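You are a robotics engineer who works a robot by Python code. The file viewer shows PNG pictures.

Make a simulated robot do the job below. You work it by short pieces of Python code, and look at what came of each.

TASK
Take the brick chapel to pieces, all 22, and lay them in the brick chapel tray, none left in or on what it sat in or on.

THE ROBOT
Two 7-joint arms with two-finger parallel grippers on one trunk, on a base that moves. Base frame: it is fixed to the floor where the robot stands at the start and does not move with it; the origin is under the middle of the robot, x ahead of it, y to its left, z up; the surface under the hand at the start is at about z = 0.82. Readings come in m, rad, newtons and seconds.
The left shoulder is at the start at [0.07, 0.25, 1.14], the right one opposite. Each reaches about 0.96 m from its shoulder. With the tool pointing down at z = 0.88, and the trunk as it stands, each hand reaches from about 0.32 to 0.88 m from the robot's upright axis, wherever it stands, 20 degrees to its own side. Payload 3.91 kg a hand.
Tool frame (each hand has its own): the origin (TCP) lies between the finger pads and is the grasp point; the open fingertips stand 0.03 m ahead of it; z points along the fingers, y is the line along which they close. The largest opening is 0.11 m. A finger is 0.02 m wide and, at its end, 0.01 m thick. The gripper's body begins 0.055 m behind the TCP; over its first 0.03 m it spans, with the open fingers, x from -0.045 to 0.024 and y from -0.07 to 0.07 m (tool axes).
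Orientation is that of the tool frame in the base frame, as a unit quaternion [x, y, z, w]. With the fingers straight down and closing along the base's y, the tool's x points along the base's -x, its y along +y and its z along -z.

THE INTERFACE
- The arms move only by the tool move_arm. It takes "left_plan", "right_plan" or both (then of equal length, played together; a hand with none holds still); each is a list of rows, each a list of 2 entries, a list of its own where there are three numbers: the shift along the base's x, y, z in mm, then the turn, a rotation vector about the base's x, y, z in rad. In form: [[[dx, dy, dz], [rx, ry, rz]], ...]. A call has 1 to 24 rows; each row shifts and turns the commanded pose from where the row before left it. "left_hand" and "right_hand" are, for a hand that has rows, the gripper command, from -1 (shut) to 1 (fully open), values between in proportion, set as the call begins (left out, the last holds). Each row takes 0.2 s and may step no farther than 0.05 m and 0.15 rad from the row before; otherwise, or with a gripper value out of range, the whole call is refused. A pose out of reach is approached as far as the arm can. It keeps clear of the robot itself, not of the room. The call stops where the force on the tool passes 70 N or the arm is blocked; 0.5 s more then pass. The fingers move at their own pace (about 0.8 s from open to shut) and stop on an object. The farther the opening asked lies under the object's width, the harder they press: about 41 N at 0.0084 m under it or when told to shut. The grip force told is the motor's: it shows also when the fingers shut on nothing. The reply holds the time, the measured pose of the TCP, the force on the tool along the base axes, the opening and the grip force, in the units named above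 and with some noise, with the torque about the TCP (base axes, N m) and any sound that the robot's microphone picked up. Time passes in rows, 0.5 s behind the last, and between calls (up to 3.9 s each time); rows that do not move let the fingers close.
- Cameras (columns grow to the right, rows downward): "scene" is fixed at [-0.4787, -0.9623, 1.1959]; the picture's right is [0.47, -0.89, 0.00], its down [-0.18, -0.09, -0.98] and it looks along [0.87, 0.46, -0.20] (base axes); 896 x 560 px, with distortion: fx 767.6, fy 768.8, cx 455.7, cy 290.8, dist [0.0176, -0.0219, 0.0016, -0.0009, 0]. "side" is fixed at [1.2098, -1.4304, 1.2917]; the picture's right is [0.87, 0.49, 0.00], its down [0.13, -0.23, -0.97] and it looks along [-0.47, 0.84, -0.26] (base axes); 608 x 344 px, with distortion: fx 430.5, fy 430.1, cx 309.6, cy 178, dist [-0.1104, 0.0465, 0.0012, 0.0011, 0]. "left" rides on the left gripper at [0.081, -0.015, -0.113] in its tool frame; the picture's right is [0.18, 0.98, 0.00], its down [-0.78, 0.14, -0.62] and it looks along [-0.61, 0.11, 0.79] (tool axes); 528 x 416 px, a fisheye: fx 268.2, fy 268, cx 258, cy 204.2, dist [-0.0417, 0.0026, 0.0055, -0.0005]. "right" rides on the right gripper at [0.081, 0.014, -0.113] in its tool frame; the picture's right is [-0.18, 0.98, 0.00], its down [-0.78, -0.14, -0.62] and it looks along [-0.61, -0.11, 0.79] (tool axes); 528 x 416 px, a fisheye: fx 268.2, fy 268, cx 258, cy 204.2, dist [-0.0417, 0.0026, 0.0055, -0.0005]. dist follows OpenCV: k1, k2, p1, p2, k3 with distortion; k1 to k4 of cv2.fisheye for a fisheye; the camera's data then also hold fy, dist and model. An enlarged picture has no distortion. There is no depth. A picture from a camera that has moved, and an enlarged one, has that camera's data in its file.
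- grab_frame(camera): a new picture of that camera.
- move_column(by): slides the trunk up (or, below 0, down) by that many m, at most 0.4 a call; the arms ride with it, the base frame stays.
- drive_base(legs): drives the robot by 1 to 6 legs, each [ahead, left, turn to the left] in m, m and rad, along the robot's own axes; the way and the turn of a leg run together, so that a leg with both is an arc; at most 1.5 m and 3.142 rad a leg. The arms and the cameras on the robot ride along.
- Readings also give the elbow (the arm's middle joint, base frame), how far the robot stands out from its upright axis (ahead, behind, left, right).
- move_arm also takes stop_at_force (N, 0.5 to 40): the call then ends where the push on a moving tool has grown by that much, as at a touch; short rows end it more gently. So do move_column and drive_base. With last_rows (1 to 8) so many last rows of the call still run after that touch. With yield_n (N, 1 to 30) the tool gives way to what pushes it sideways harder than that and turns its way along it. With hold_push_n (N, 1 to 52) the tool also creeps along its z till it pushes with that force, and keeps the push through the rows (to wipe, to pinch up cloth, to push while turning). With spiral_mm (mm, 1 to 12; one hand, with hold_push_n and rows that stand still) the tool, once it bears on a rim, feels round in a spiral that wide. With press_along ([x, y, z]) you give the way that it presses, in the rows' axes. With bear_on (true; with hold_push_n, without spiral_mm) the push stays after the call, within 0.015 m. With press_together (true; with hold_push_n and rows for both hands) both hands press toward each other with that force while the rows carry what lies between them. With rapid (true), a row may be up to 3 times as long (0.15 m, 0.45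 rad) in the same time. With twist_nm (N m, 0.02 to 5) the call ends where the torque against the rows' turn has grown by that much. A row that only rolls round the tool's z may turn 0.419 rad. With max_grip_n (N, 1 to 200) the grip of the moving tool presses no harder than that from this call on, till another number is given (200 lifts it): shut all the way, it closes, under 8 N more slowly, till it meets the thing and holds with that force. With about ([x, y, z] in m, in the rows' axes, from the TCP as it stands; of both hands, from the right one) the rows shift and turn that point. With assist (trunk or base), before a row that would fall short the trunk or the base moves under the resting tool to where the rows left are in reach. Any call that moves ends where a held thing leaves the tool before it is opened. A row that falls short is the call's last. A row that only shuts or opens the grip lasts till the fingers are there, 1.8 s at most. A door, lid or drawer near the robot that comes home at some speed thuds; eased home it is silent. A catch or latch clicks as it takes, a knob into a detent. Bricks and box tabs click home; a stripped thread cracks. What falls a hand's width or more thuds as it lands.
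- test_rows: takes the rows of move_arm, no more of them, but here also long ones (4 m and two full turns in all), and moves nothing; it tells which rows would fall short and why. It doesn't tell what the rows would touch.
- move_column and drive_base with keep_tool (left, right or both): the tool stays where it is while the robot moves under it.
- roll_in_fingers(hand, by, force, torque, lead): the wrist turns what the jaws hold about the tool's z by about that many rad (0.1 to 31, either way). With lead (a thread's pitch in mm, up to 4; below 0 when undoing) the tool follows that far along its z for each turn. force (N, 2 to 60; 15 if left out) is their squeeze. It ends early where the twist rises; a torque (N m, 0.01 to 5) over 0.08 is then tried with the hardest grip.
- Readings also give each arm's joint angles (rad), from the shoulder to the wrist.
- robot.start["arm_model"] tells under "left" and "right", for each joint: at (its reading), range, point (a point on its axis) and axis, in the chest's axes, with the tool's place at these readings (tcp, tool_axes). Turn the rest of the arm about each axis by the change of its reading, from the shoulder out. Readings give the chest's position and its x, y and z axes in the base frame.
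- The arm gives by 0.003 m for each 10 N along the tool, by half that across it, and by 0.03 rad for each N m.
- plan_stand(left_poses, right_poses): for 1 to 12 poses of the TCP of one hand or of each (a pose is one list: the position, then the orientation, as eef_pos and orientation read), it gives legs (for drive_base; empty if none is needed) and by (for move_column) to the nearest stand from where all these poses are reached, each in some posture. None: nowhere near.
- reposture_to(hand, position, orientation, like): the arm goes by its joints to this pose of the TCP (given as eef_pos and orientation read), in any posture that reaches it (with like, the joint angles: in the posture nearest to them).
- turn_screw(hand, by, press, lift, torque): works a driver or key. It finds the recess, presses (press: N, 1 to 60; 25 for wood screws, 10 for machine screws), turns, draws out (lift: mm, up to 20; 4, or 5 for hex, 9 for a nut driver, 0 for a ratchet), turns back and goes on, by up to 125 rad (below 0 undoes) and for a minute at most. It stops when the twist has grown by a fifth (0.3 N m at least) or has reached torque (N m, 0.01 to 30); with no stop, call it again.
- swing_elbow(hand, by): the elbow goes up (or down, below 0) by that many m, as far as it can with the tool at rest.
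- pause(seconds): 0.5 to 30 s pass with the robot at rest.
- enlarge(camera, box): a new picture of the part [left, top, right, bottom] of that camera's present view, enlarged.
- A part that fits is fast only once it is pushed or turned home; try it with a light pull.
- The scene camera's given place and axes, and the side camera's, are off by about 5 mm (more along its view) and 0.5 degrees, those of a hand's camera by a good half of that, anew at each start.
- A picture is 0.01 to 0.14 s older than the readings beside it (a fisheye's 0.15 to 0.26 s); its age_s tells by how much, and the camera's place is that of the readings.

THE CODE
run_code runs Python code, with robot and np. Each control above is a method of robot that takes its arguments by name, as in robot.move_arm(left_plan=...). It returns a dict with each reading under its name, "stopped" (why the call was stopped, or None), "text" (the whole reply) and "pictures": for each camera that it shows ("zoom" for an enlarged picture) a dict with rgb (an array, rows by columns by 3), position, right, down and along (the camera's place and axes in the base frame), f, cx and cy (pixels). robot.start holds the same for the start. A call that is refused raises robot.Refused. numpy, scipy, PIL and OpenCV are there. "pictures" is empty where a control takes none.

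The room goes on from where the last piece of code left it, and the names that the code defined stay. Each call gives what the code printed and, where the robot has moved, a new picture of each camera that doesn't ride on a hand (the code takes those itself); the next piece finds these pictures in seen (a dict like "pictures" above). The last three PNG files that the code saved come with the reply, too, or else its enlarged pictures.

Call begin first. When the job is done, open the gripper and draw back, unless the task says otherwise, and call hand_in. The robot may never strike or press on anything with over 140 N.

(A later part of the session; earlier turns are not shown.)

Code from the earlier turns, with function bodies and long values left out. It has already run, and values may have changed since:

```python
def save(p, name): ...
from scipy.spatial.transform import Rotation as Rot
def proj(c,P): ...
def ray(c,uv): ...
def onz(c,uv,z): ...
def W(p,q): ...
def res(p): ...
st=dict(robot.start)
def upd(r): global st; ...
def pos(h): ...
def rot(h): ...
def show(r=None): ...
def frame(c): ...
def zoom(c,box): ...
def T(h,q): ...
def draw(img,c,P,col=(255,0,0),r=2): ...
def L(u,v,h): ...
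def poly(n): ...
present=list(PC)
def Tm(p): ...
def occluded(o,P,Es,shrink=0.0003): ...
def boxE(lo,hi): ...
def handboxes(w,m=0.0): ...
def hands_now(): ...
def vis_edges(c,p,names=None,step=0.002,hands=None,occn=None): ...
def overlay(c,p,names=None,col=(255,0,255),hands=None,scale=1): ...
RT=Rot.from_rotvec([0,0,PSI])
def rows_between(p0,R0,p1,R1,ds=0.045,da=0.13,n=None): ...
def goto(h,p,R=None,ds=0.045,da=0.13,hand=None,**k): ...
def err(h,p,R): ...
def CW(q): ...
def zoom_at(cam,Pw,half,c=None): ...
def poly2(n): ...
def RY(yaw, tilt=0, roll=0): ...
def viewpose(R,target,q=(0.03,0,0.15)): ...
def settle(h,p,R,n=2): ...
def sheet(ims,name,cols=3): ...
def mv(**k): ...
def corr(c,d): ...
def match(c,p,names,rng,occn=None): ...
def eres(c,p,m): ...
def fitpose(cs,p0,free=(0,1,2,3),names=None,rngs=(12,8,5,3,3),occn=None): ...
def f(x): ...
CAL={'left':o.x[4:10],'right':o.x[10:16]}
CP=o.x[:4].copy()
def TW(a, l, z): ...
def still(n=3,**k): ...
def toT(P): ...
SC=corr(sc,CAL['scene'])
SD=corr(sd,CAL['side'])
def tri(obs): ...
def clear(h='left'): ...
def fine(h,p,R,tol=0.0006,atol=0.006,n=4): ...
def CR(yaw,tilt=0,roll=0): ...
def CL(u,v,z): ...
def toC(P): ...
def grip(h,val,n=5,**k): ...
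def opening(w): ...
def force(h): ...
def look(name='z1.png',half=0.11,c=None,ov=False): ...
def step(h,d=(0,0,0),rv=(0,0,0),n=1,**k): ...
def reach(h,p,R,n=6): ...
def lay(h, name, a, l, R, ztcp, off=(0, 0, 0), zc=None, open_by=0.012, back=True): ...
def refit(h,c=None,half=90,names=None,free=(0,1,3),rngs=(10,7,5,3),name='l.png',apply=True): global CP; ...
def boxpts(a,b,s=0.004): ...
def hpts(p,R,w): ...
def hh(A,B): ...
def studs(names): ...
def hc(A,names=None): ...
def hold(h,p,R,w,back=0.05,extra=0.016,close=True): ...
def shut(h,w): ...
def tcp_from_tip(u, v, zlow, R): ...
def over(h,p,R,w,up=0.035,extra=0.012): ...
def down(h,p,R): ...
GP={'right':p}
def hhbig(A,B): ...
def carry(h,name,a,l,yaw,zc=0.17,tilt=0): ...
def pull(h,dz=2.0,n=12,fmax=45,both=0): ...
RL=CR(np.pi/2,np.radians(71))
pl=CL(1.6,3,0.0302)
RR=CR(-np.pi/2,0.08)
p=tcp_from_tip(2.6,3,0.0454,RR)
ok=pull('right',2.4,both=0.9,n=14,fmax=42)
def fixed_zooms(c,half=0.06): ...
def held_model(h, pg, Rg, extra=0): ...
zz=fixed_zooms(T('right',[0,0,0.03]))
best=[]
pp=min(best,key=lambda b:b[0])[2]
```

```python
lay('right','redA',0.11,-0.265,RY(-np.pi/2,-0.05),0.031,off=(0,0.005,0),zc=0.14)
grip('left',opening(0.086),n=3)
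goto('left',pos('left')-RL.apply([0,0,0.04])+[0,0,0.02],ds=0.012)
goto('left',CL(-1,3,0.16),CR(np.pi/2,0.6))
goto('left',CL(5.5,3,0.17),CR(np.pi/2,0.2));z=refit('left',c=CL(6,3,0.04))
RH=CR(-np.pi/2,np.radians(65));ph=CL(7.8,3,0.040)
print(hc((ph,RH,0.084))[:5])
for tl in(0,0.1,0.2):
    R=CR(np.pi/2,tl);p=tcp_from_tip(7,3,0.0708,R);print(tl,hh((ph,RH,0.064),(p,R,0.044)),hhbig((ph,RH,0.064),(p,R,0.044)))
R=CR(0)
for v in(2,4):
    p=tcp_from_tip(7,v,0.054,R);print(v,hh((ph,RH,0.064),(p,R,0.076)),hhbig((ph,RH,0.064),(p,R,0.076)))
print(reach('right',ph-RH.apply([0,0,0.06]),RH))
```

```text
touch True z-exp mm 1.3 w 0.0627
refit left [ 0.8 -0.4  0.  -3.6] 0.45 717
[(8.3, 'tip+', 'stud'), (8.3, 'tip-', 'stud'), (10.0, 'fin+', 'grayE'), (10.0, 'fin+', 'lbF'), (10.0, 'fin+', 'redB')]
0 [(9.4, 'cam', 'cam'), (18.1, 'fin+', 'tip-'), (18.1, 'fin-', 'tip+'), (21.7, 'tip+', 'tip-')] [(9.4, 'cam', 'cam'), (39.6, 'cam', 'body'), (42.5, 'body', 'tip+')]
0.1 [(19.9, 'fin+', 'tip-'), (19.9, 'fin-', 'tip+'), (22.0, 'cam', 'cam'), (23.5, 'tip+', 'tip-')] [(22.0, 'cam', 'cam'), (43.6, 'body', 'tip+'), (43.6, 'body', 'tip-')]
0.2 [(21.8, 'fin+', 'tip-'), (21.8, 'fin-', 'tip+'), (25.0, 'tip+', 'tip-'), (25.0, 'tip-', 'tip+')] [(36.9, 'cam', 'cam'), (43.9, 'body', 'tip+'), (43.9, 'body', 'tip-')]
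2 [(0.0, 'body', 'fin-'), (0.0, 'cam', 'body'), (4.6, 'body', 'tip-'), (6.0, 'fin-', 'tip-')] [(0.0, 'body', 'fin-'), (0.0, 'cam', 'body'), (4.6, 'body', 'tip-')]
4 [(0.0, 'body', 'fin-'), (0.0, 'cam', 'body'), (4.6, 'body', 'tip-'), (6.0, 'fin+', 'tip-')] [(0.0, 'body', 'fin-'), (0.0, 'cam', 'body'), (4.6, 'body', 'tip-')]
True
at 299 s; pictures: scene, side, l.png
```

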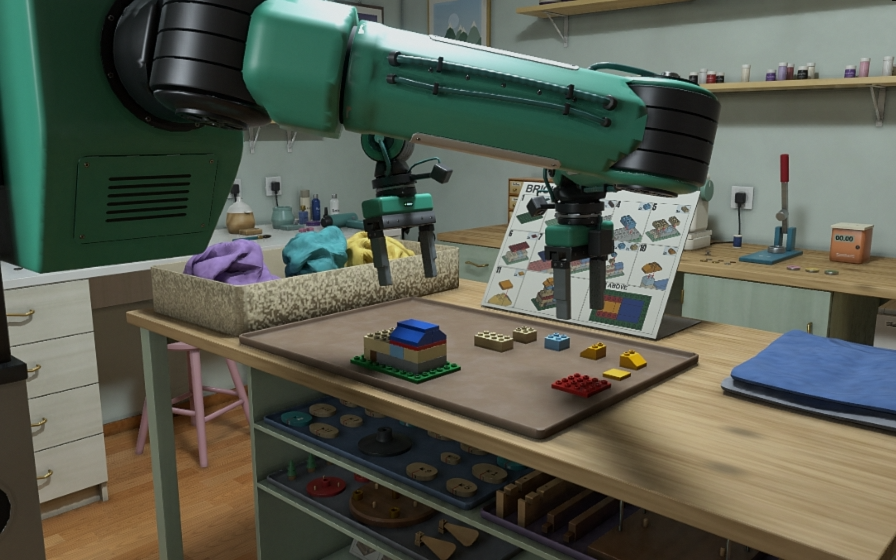

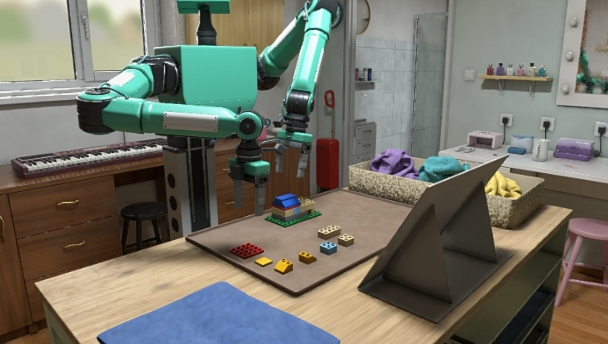

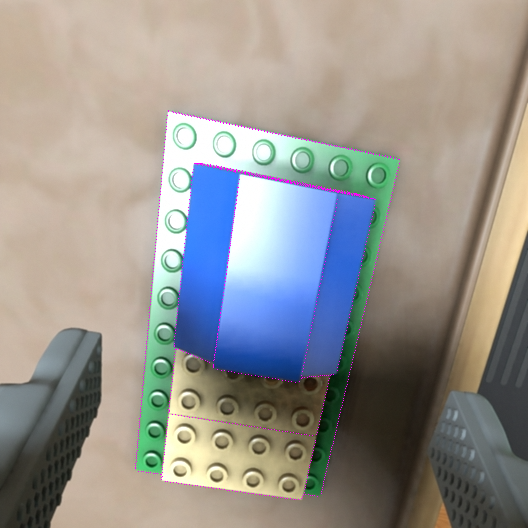

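```python
RH=CR(-np.pi/2,np.radians(72));ph=CL(8.4,3,0.036)
print(hc((ph,RH,0.084))[:5],hc((ph,RH,0.064),['slN'])[:2])
R=CR(0);p=tcp_from_tip(7,2,0.054,R);print(hh((ph,RH,0.064),(p,R,0.076)),hhbig((ph,RH,0.064),(p,R,0.076)))
RL=CR(np.pi/2,0.06);p=tcp_from_tip(7,3,0.0706,RL);print(hhbig((ph,RH,0.064),(p,RL,0.044)))
goto('left',CL(3,3,0.18),CR(np.pi/2,0.2))
goto('right',CL(14,3,0.13),CR(-np.pi/2,0.6),hand=opening(0.086))
goto('right',CL(13,3,0.10),RH);print(clear('right'),st['right_joint angles'])
r=upd(robot.swing_elbow(hand='right',by=0.04));print(clear('right'),st['right_joint angles'])
hold('right',ph,RH,0.064,back=0.06,extra=0.02)
over('left',p,RL,0.032,up=0.025,extra=0.008);down('left',p,RL);print(toC(T('left',[0,0,0.03])))
look(half=0.08,c=CL(7,3,0.05))
```

```text
[(7.2, 'tip+', 'stud'), (7.2, 'tip-', 'stud'), (10.0, 'fin+', 'grayE'), (10.0, 'fin+', 'redB'), (10.0, 'fin+', 'slF')] [(0.5, 'fin-', 'slN'), (5.7, 'tip-', 'slN')]
[(6.0, 'fin-', 'tip-'), (15.6, 'body', 'fin-'), (19.3, 'body', 'tip-'), (19.8, 'cam', 'body')] [(15.6, 'body', 'fin-'), (19.3, 'body', 'tip-'), (19.8, 'cam', 'body')]
[(39.8, 'cam', 'cam'), (57.4, 'body', 'tip+'), (57.4, 'body', 'tip-')]
('elbow', array([-0.282, -0.547,  0.231]), 'wrist', array([-0.005, -0.309,  0.157]), 'basket', np.float64(0.67)) [0.602, 0.887, -1.03, 1.758, -0.883, 0.792, -1.494]
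('elbow', array([-0.263, -0.557,  0.27 ]), 'wrist', array([-0.006, -0.308,  0.158]), 'basket', np.float64(0.67)) [0.792, 0.935, -1.297, 1.756, -0.674, 0.693, -1.639]
hold (array([ 1.4,  1.3, -0.9]), array([ 0.004, -0.002, -0.002])) ('elbow', array([-0.23 , -0.502,  0.22 ]), 'wrist', array([-0.002, -0.234,  0.093]), 'basket', np.float64(0.594))
right w 0.0635 g 41.1 F [ 0.1 -0.2  0.1]
down (array([-0.6, -0.5,  0.3]), array([-0.002, -0.004, -0.002]))
[ 7.04  2.98 71.46]
at 320 s; pictures: scene, side, z1.png
```

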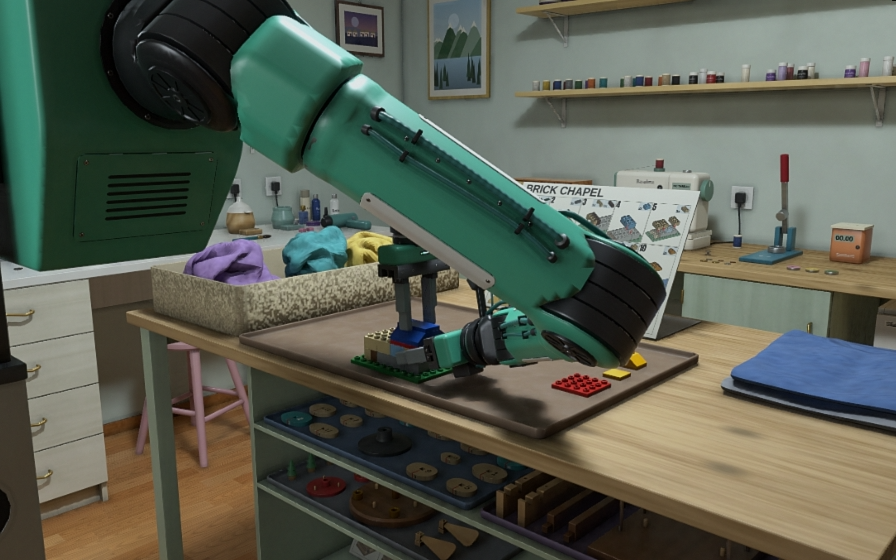

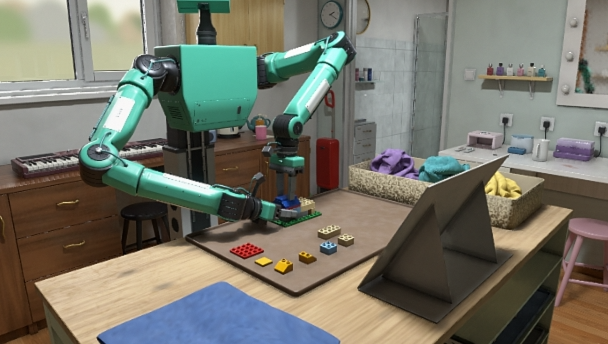

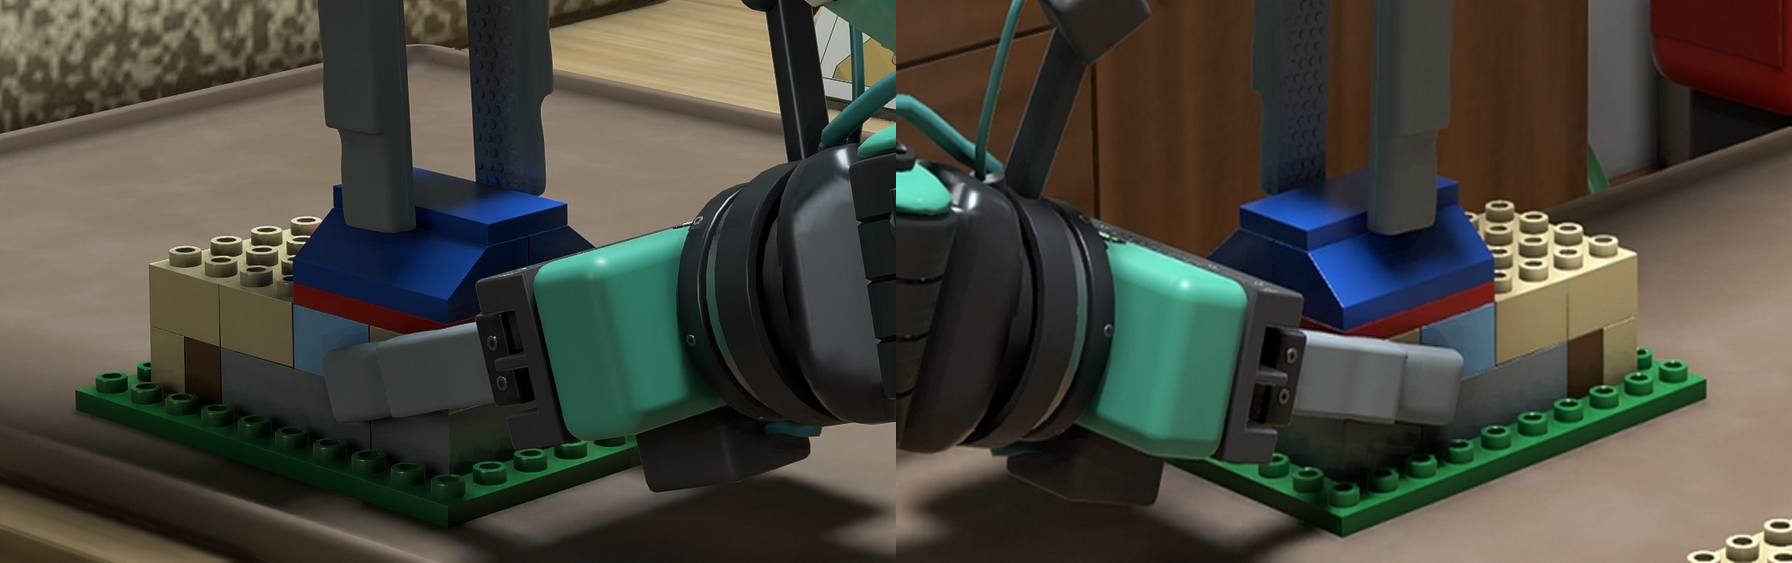

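```python
shut('left',0.032);GP['left']=p
ok=pull('left',2.2,both=1.0,n=12,fmax=35);print(ok);look(half=0.08,c=CL(7,3,0.05))
```

```text
left w 0.0307 g 41.6 F [1.7 1.  0.1]
l [  6.86   2.98 102.  ] F [ 3.9 -0.4 -3.6] T [ 0.18 -0.06  0.11] w 0.0307 | [ 8.32  2.98 36.1 ] F [-2.7  0.2  5.8] w 0.0631
l [  6.96   2.9  102.9 ] F [ 5.3  0.5 -8.1] T [ 0.07 -0.16  0.09] w 0.0307 | [ 8.35  3.04 37.7 ] F [-3.9  1.5  9.4] w 0.0632
l [  6.89   3.   103.3 ] F [  5.1  -0.3 -12.9] T [ 0.05 -0.17  0.07] w 0.0307 | [ 8.34  3.   35.7 ] F [-5.1  1.  12.5] w 0.0632
>> ['heard: pop']
l [  6.88   3.01 104.3 ] F [  5.1  -0.6 -17. ] T [ 0.01 -0.11  0.09] w 0.0307 | [ 8.21  3.   37.5 ] F [-5.1 -0.2 15.9] w 0.0632
l [  6.92   2.9  113.2 ] F [-0.  -0.   0.3] T [-0.02  0.    0.02] w 0.0307 | [ 8.25  2.99 36.2 ] F [-4.1 -0.4 11.9] w 0.0632
r [ 8.35  3.09 37.3 ] F [-0.3  1.   0. ] T [-0.1  -0.03  0.05] w 0.0632 | [  6.98   2.99 113.2 ] F [0.5 0.1 1. ] w 0.0307
True
at 326 s; pictures: scene, side, z1.png
```

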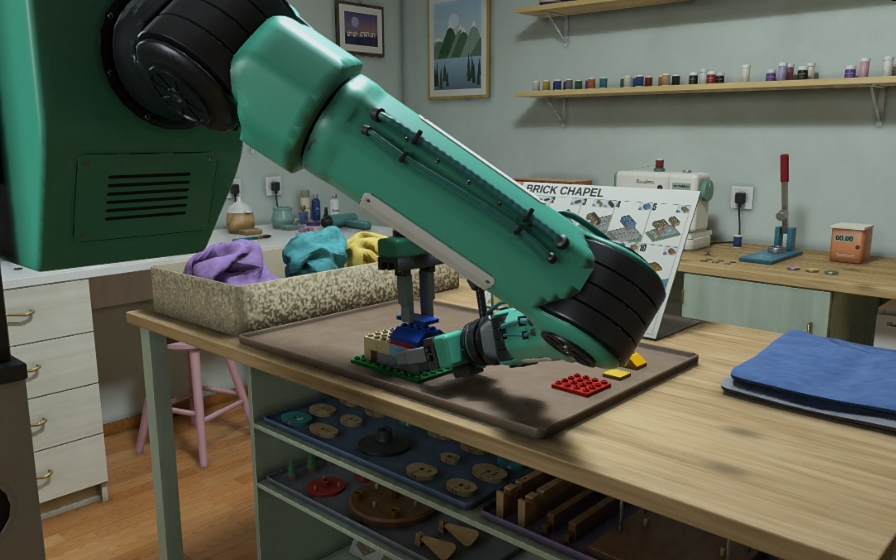

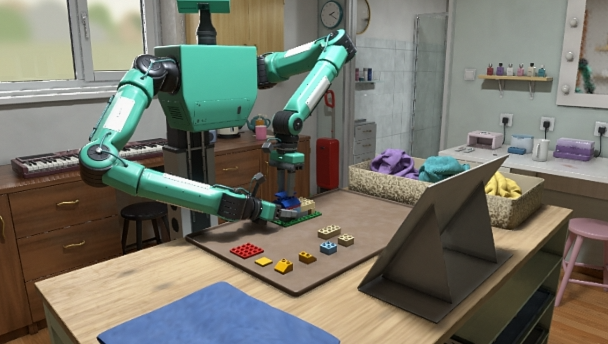

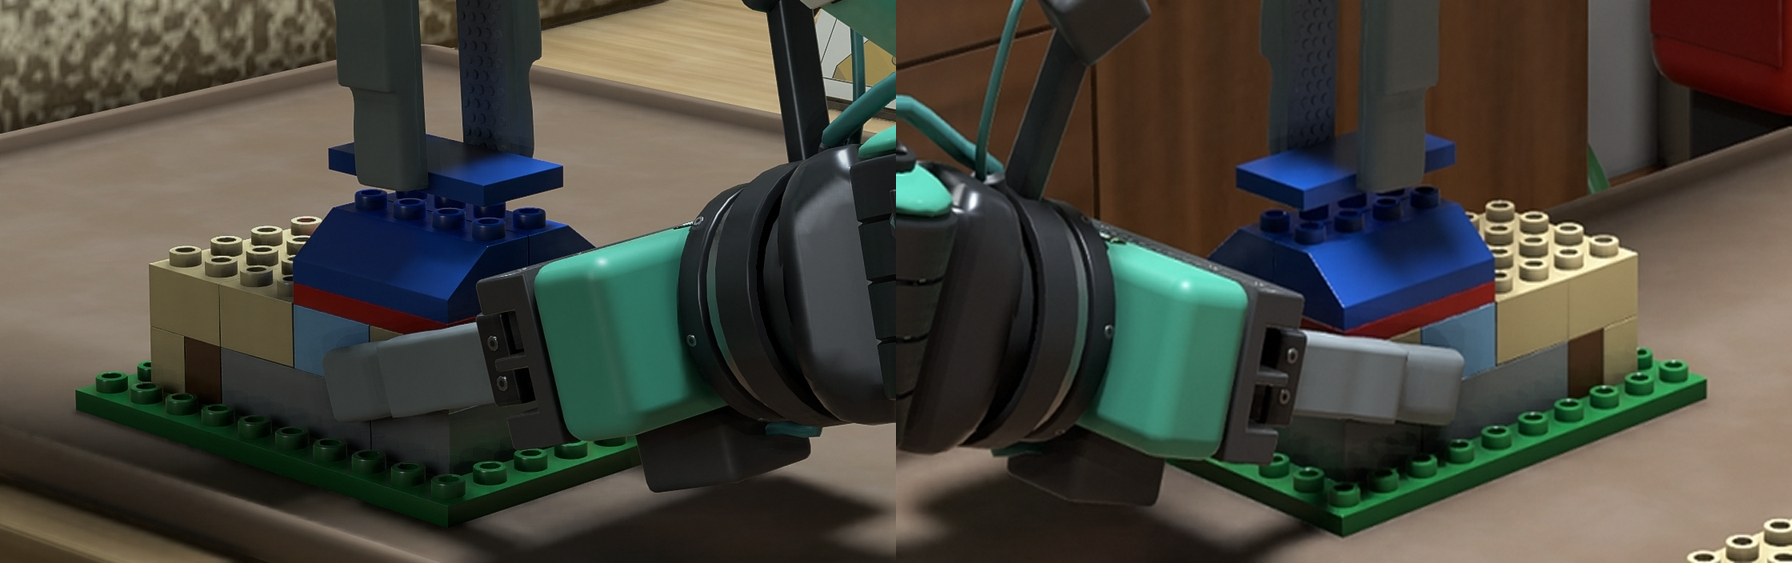

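```python
carry('left','btile',0.255,0.25,np.pi/2,tilt=0.06)
goto('left',CL(5,3,0.17),CR(0),hand=opening(0.076));z=refit('left',c=CL(5,3,0.04))
RL=CR(0);p=tcp_from_tip(7,3.92,0.0535,RL)
goto('left',CL(6,3.9,0.15),RL)
over('left',p,RL,0.064,up=0.03,extra=0.011);down('left',p,RL);shut('left',0.064);GP['left']=p
ok=pull('left',2.2,both=1.0,n=12,fmax=35);print(ok);look(half=0.08,c=CL(7,3,0.05))
```

```text
touch True z-exp mm 1.3 w 0.0307
refit left [-2.2  1.7  0.   4.2] 0.51 656
down (array([ 0.1,  0.5, -0.3]), array([-0.001, -0.004, -0.001]))
left w 0.0626 g 40.8 F [ 0.2 -2.2  0. ]
l [ 6.97  3.95 84.3 ] F [ 1.2 -4.8 -2.9] T [ 0.02 -0.06  0.06] w 0.0626 | [ 8.29  3.13 35.5 ] F [-1.5  2.8  2.3] w 0.0632
l [ 6.98  3.87 85.2 ] F [ 2.8 -4.3 -8.3] T [ 0.01 -0.12  0.09] w 0.0626 | [ 8.37  3.19 36.2 ] F [-3.2  3.5  6.7] w 0.0632
l [ 6.97  3.92 85.2 ] F [  3.   -4.4 -10.8] T [-0.05 -0.1   0.18] w 0.0626 | [ 8.36  3.21 38.2 ] F [-2.2  2.8 10.6] w 0.0632
>> ['heard: pop']
l [ 6.92  3.9  85.9 ] F [  3.2  -6.  -15.8] T [-0.07 -0.1   0.19] w 0.0626 | [ 8.3   3.16 38.  ] F [-4.   6.3 15. ] w 0.0632
l [ 6.91  3.88 86.4 ] F [  4.   -5.2 -18.3] T [-0.05 -0.04  0.18] w 0.0626 | [ 8.29  3.14 38.2 ] F [-4.9  5.2 17.1] w 0.0632
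l [ 6.93  3.91 98.2 ] F [ 1.3 -0.4  0.2] T [ 0.   -0.04  0.06] w 0.0626 | [ 8.2   3.27 36.4 ] F [-2.3  3.1 16.2] w 0.0636
r [ 8.47  3.14 36.5 ] F [-0.6  0.9 -0.1] T [ 0.05 -0.01  0.  ] w 0.0636 | [ 7.05  3.98 97.7 ] F [ 0.3 -0.1  0.7] w 0.0626
True
at 354 s; pictures: scene, side, l.png, z1.png
```

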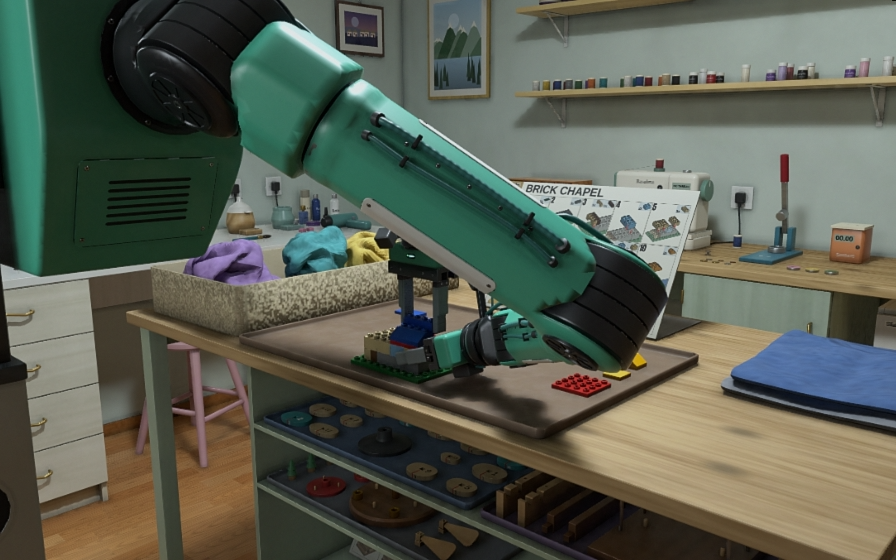

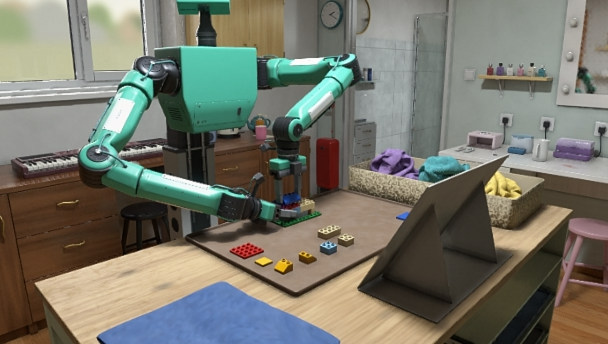

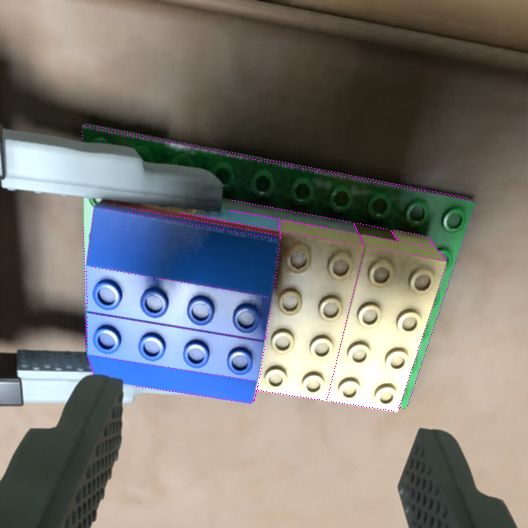

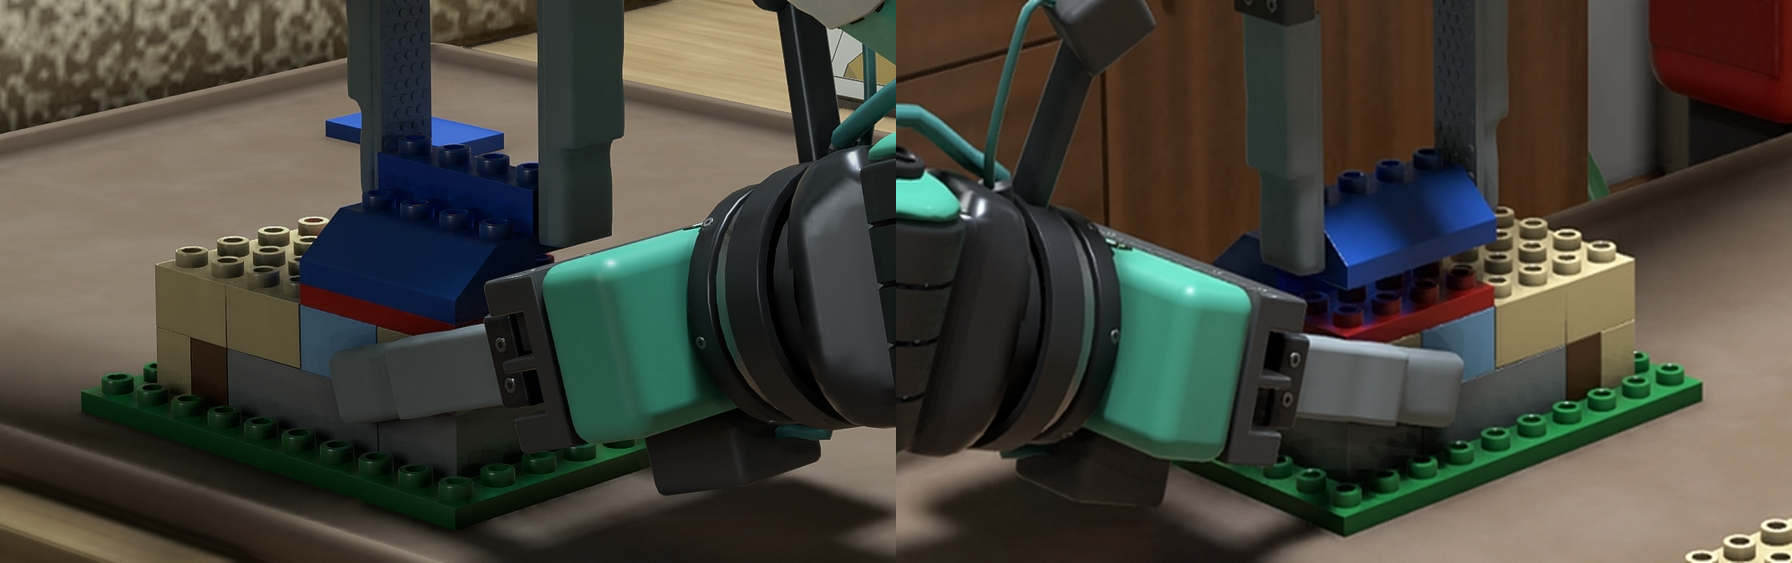

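```python
r=goto('left',pos('left')+[0,0,0.02],ds=0.008);goto('left',pos('left')+RT.apply([0,0.04,0.02]),ds=0.02)
carry('left','slF',0.255,0.145,0)
goto('left',CL(5,3,0.17),CR(0),hand=opening(0.076));z=refit('left',c=CL(5,3,0.04))
RL=CR(0);p=tcp_from_tip(7,2.15,0.0535,RL)
goto('left',CL(6,2.1,0.15),RL)
over('left',p,RL,0.064,up=0.03,extra=0.011);down('left',p,RL);shut('left',0.064);GP['left']=p
ok=pull('left',2.4,both=1.0,n=12,fmax=35);print(ok);look(half=0.08,c=CL(7,3,0.05))
```

```text
touch True z-exp mm 1.2 w 0.0626
refit left [ 0.9 -1.7  0.   1.2] 0.57 626
down (array([-0.3, -1. , -0.6]), array([-0.002,  0.002, -0.004]))
left w 0.0627 g 41.1 F [-0.1 -0.5  0. ]
l [ 6.94  2.17 83.8 ] F [ 0.2 -1.6 -3.7] T [-0.07 -0.07  0.09] w 0.0627 | [ 8.34  3.13 36.1 ] F [0.3 1.6 3.4] w 0.0636
l [ 6.95  2.18 84.1 ] F [ 0.1 -0.1 -7.9] T [-0.22  0.04  0.03] w 0.0627 | [ 8.35  3.15 36.4 ] F [ 0.  -0.8  6.7] w 0.0636
l [ 6.89  2.15 84.6 ] F [  0.3  -1.2 -12.9] T [0.1  0.05 0.09] w 0.0627 | [ 8.28  3.17 36.5 ] F [ 0.7  1.4 11.5] w 0.0636
l [ 6.98  2.35 85.5 ] F [  1.2  -0.8 -18.3] T [ 0.05 -0.02  0.07] w 0.0627 | [ 8.3  3.2 37.2] F [-1.   1.9 17.8] w 0.0636
>> ['heard: pop']
l [ 6.96  2.21 93.8 ] F [-0.1 -0.1 -0.3] T [-0.01  0.03 -0.02] w 0.0627 | [ 8.32  3.13 36.4 ] F [ 2.3  2.  13.5] w 0.0636
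r [ 8.4   3.08 36.  ] F [0.1 0.5 0.2] T [ 0.11  0.04 -0.09] w 0.0636 | [ 6.97  2.21 93.3 ] F [-0.3  0.   0.1] w 0.0627
True
at 382 s; pictures: scene, side, l.png, z1.png
```

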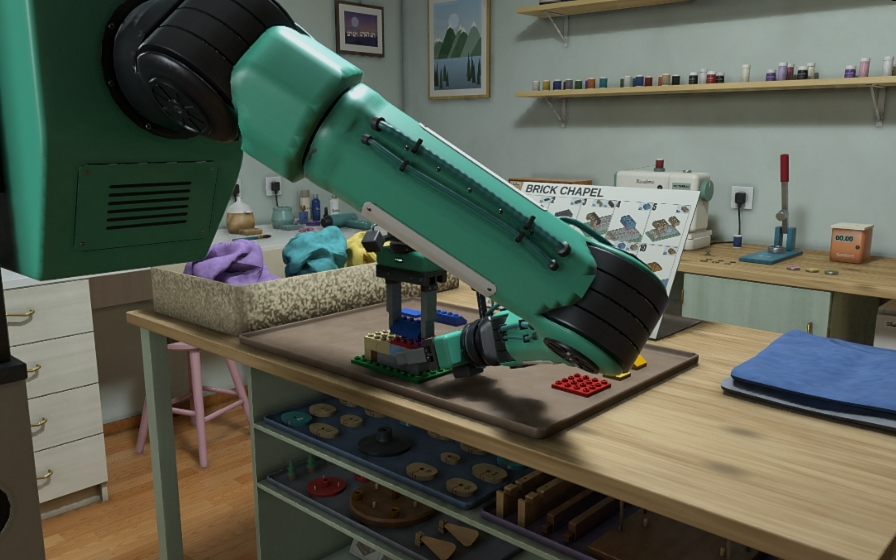

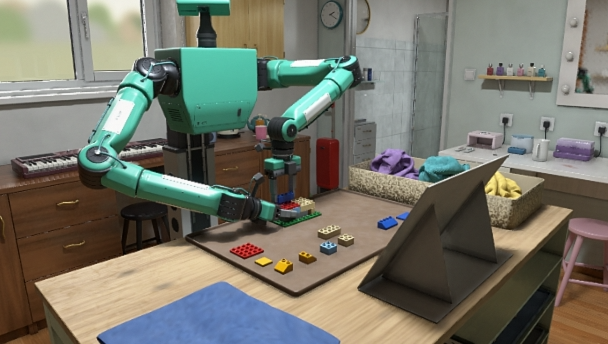

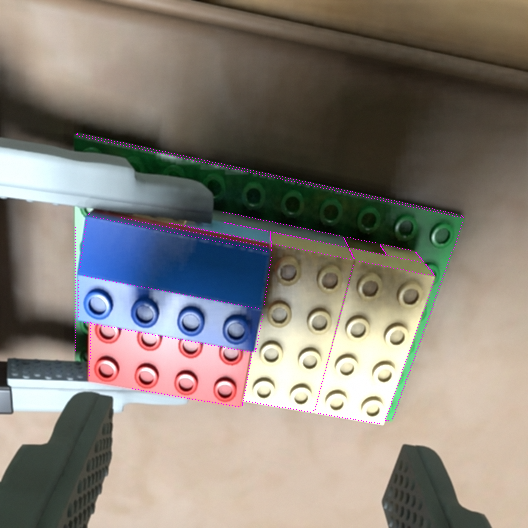

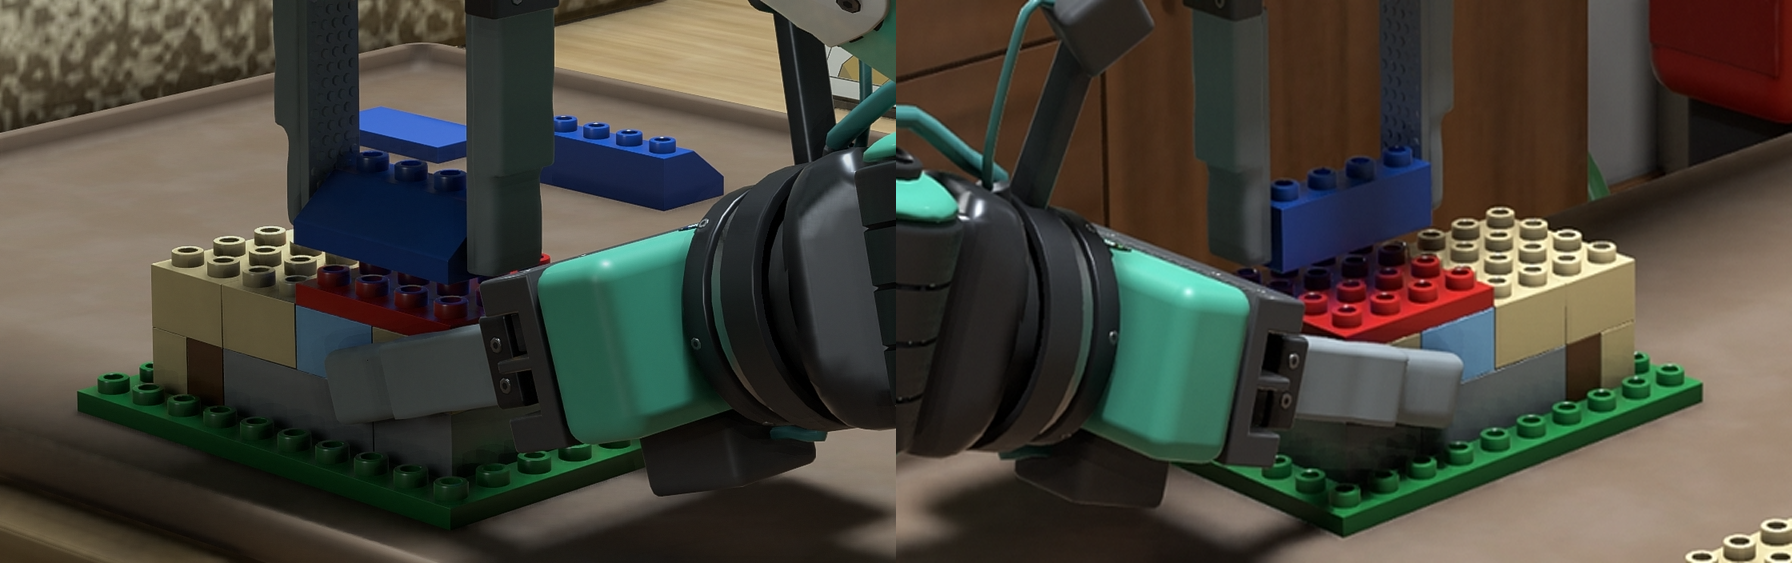

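```python
r=goto('left',pos('left')+[0,0,0.02],ds=0.008);goto('left',pos('left')+RT.apply([0,0.04,0.02]),ds=0.02)
carry('left','slN',0.255,0.045,0)
grip('right',opening(0.082),n=3)
goto('left',CL(5,3,0.16),CR(np.pi/2,0.15),hand=opening(0.076));z=refit('left',c=CL(5.5,3,0.04))
RH=CR(-np.pi/2,np.radians(71));ph=CL(8.4,3,0.0300)
RL=CR(np.pi/2,0.08);p=tcp_from_tip(7.2,3,0.0454,RL)
over('left',p,RL,0.064,up=0.03)
r=goto('right',ph,RH,ds=0.002,stop_at_force=4);print(fine('right',ph,RH),clear('right'));shut('right',0.064)
down('left',p,RL);print(toC(pos('right')),toC(T('left',[0,0,0.03])))
look(half=0.06,c=CL(7,3,0.04))
```

```text
touch True z-exp mm 0.2 w 0.0627
refit left [ 0.5 -0.6  0.  -6.8] 0.5 439
(array([-0.8,  0.3, -0.4]), array([ 0.   ,  0.001, -0.002])) ('elbow', array([-0.229, -0.507,  0.22 ]), 'wrist', array([-0.005, -0.235,  0.092]), 'basket', np.float64(0.595))
right w 0.0635 g 40.9 F [-0.1  0.   0.2]
down (array([-0.1, -1.5, -0.4]), array([-0.005, -0.003,  0.001]))
[ 8.42  3.02 29.7 ] [ 7.3   3.03 45.81]
at 413 s; pictures: scene, side, l.png, z1.png
```

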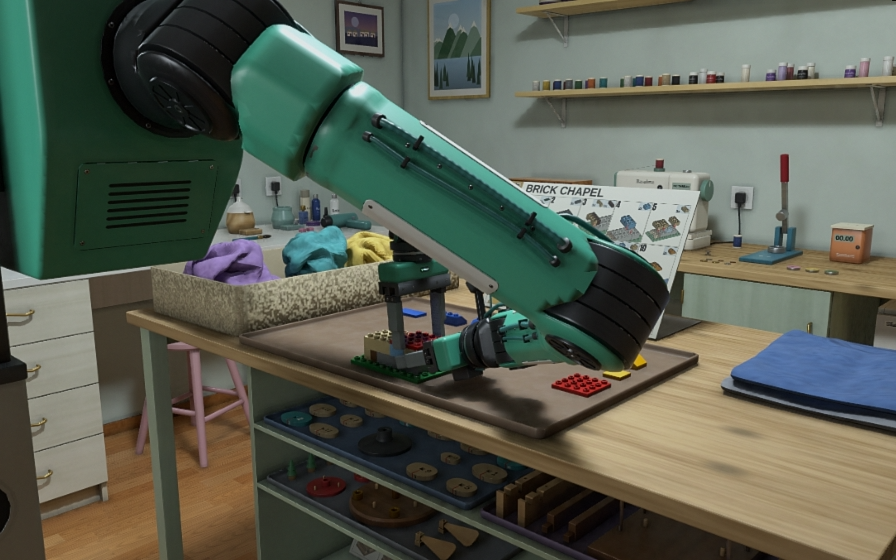

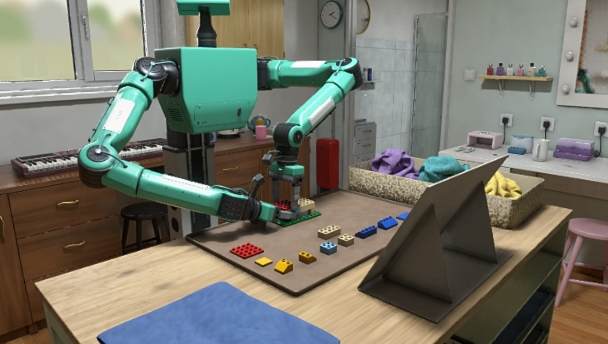

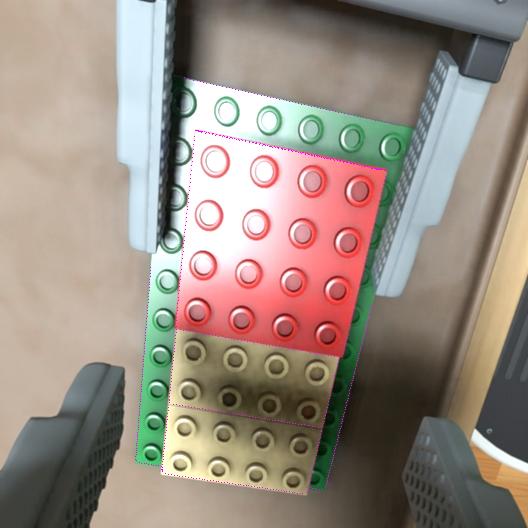

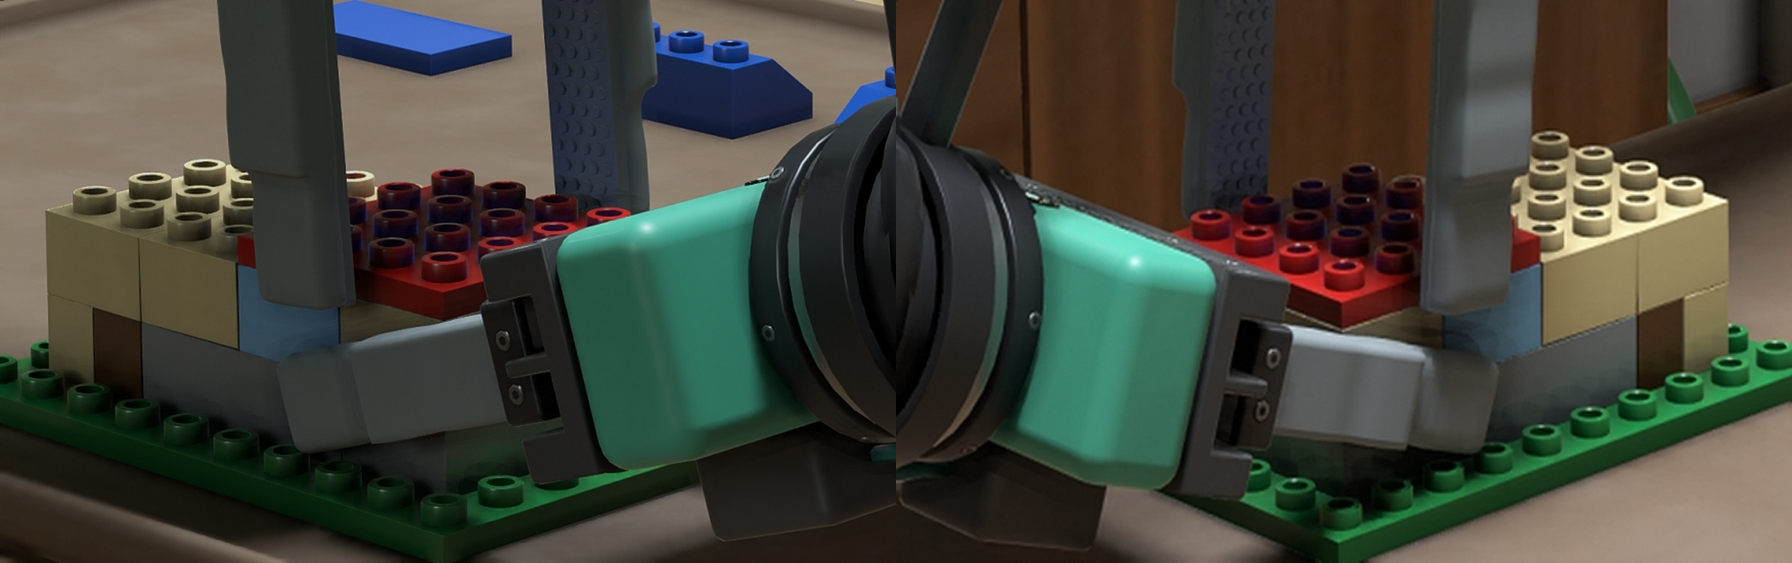

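```python
shut('left',0.064);GP['left']=p
ok=pull('left',2.4,both=0.9,n=14,fmax=42);print(ok);look(half=0.08,c=CL(6,3,0.04))
```

```text
left w 0.0627 g 40.8 F [ 0.4 -0.2  0.2]
l [ 7.06  3.03 77.  ] F [ 0.6 -0.1 -5.2] T [-0.18  0.01 -0.18] w 0.0627 | [ 8.38  3.06 31.8 ] F [-0.9  0.3  4.6] w 0.0635
l [ 7.    3.11 77.6 ] F [  1.8  -0.3 -10. ] T [-0.11 -0.05  0.  ] w 0.0627 | [ 8.37  2.96 32.  ] F [-1.7 -0.3  8.7] w 0.0635
l [ 7.03  2.97 79.4 ] F [  3.2  -0.6 -13. ] T [ 0.17 -0.12  0.08] w 0.0627 | [ 8.42  3.05 32.9 ] F [-2.8  1.  12.3] w 0.0635
l [ 7.01  2.93 79.7 ] F [  4.1  -0.9 -18.8] T [ 0.13 -0.19  0.07] w 0.0627 | [ 8.37  3.02 32.6 ] F [-5.2  1.6 17.2] w 0.0635
l [ 6.99  3.05 80.6 ] F [  6.3  -2.6 -22.5] T [ 0.11 -0.23  0.15] w 0.0627 | [ 8.27  3.1  34.  ] F [-6.5  2.2 21.8] w 0.0635
l [ 6.98  3.08 80.  ] F [  6.2  -1.5 -24.9] T [ 0.11 -0.25  0.13] w 0.0627 | [ 8.32  3.09 34.2 ] F [-6.2  2.5 23.4] w 0.0635
l [ 7.03  3.03 82.1 ] F [  7.2  -1.6 -30.4] T [ 0.04 -0.22  0.13] w 0.0627 | [ 8.23  3.06 35.1 ] F [-7.4  2.5 28.2] w 0.0635
l [ 6.95  3.05 83.  ] F [  7.7  -1.3 -33.3] T [-0.02 -0.1   0.13] w 0.0626 | [ 8.27  3.03 35.6 ] F [-7.2  2.1 30.9] w 0.0635
STOPPED: stopped in row 3 (left hand): the held thing left the tool; the commanded pose is now the measured one
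>> ['heard: pop, pop, pop', 'stopped in row 3 (left hand): the held thing left the tool; the commanded pose is now the measured one']
l [  7.09   3.   100.3 ] F [-0.5  0.  -1.6] T [-0.02  0.01 -0.01] w 0.0 | [ 8.39  3.15 29.9 ] F [ 0.5 -0.8  1.2] w 0.0635
False
at 421 s; pictures: scene, side, z1.png
```

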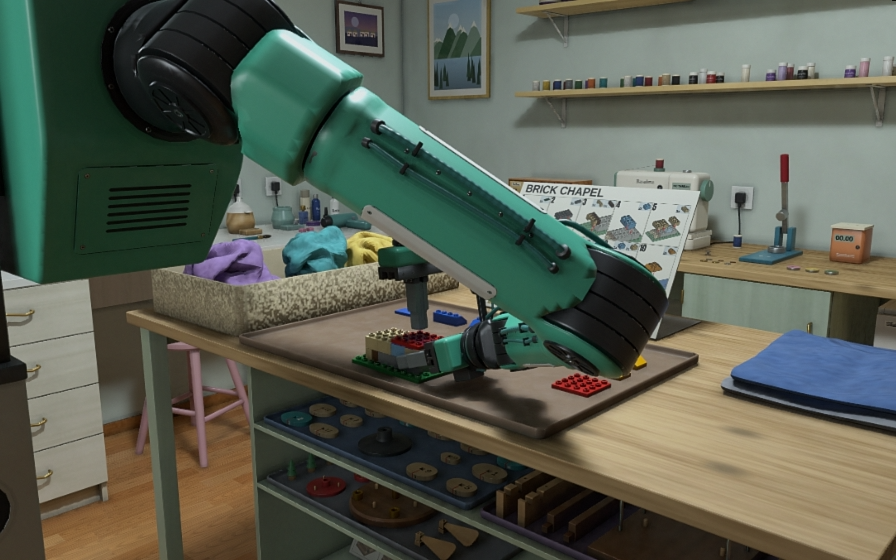

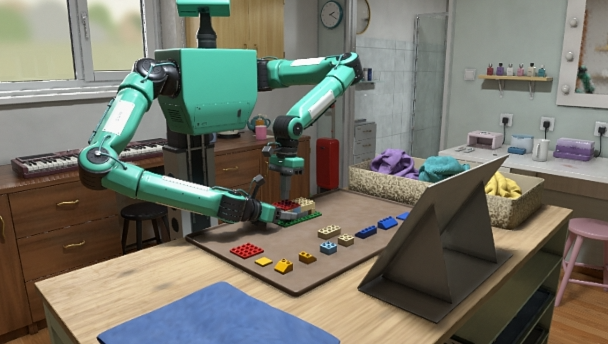

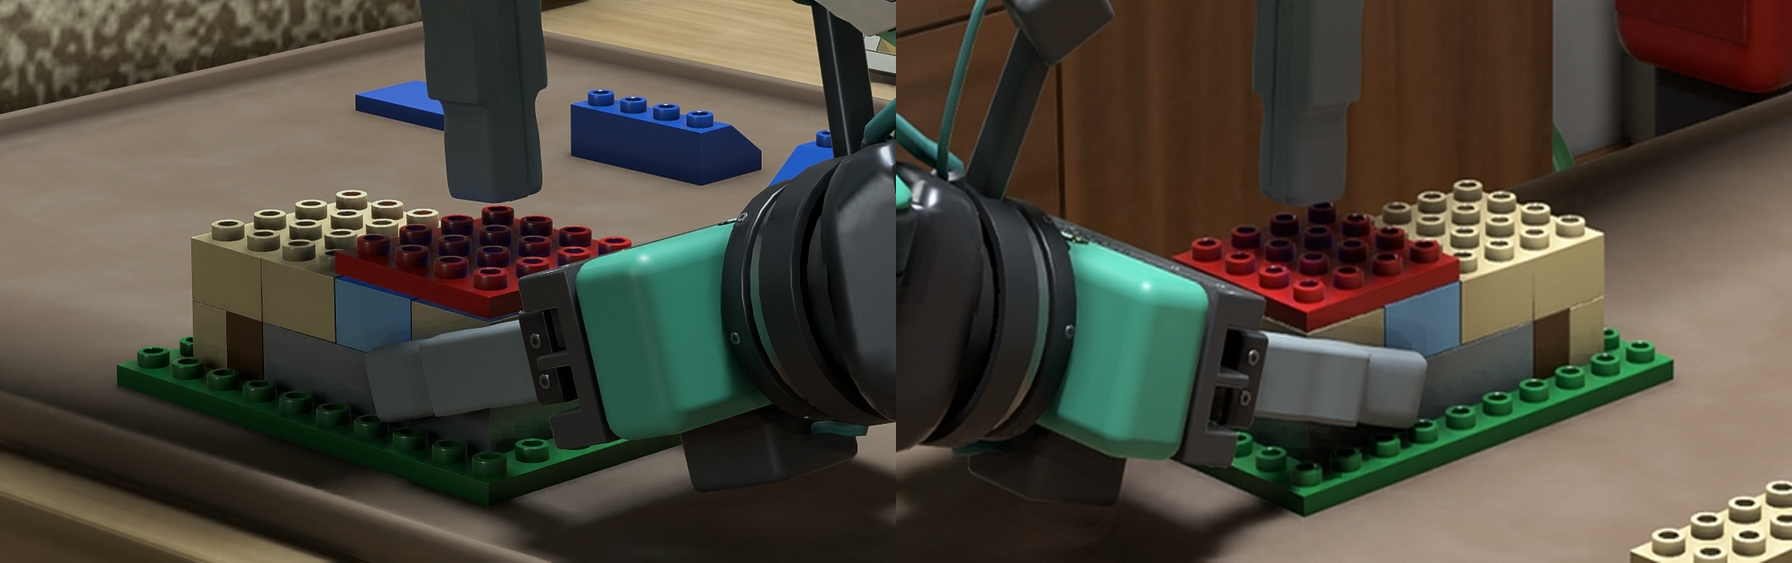

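```python
goto('left',CL(5,3,0.15),CR(np.pi/2,0.15),hand=opening(0.076));z=refit('left',c=CL(5.5,3,0.04),names=[n for n in present if n!='redB'])
RL=CR(np.pi/2,0.04);p=tcp_from_tip(7.1,3,0.0453,RL)
print(hhbig(hands_now()['right'],(p,RL,0.076)))
over('left',p,RL,0.064,up=0.025);down('left',p,RL);shut('left',0.064);GP['left']=p
ok=pull('left',2.2,both=0.7,n=12,fmax=28);print(ok);look(half=0.08,c=CL(6,3,0.04))
```

```text
refit left [ 0.9 -2.   0.  -8.5] 0.48 336
[(17.1, 'cam', 'cam'), (54.1, 'body', 'fin-'), (54.5, 'body', 'fin+')]
down (array([-1. , -0.7,  0. ]), array([-0.003,  0.001,  0.006]))
left w 0.0628 g 41.4 F [ 2.2 -0.1  0.2]
l [ 7.11  2.97 75.4 ] F [ 3.8 -0.9 -4.8] T [ 0.05 -0.01  0.08] w 0.0628 | [ 8.32  3.02 30.5 ] F [-4.9  0.4  5.5] w 0.0635
l [ 7.09  2.96 75.5 ] F [ 3.8 -1.4 -7.6] T [ 0.02 -0.06  0.04] w 0.0628 | [ 8.3   3.02 30.5 ] F [-2.8  1.1  7.8] w 0.0635
l [ 7.11  2.96 76.1 ] F [  3.5  -1.3 -10.4] T [ 0.13 -0.1   0.09] w 0.0628 | [ 8.32  2.98 29.9 ] F [-3.6  1.9 10.3] w 0.0635
l [ 7.03  3.04 76.1 ] F [  3.4  -0.9 -15.4] T [ 0.27 -0.19  0.17] w 0.0628 | [ 8.21  3.02 29.8 ] F [-4.5  1.  13.8] w 0.0635
l [ 7.07  2.95 76.9 ] F [  4.7   0.8 -18.3] T [-0.04 -0.12  0.01] w 0.0628 | [ 8.26  2.97 30.4 ] F [-5.5  0.1 17.3] w 0.0635
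l [ 6.94  3.   78.8 ] F [  6.5  -1.  -23.1] T [ 0.22 -0.2   0.08] w 0.0628 | [ 8.15  3.   32.6 ] F [-6.4  0.6 22.7] w 0.0635
l [ 7.03  3.   78.7 ] F [  7.4  -1.8 -25.2] T [ 0.13 -0.22  0.12] w 0.0628 | [ 8.12  3.   33.2 ] F [-6.7  1.4 23.8] w 0.0635
l [ 6.96  2.96 79.5 ] F [  6.8  -3.4 -30.3] T [ 0.04 -0.23  0.12] w 0.0628 | [ 8.1   3.02 33.6 ] F [-6.4  3.4 29. ] w 0.0635
False
at 435 s; pictures: scene, side, l.png, z1.png
```

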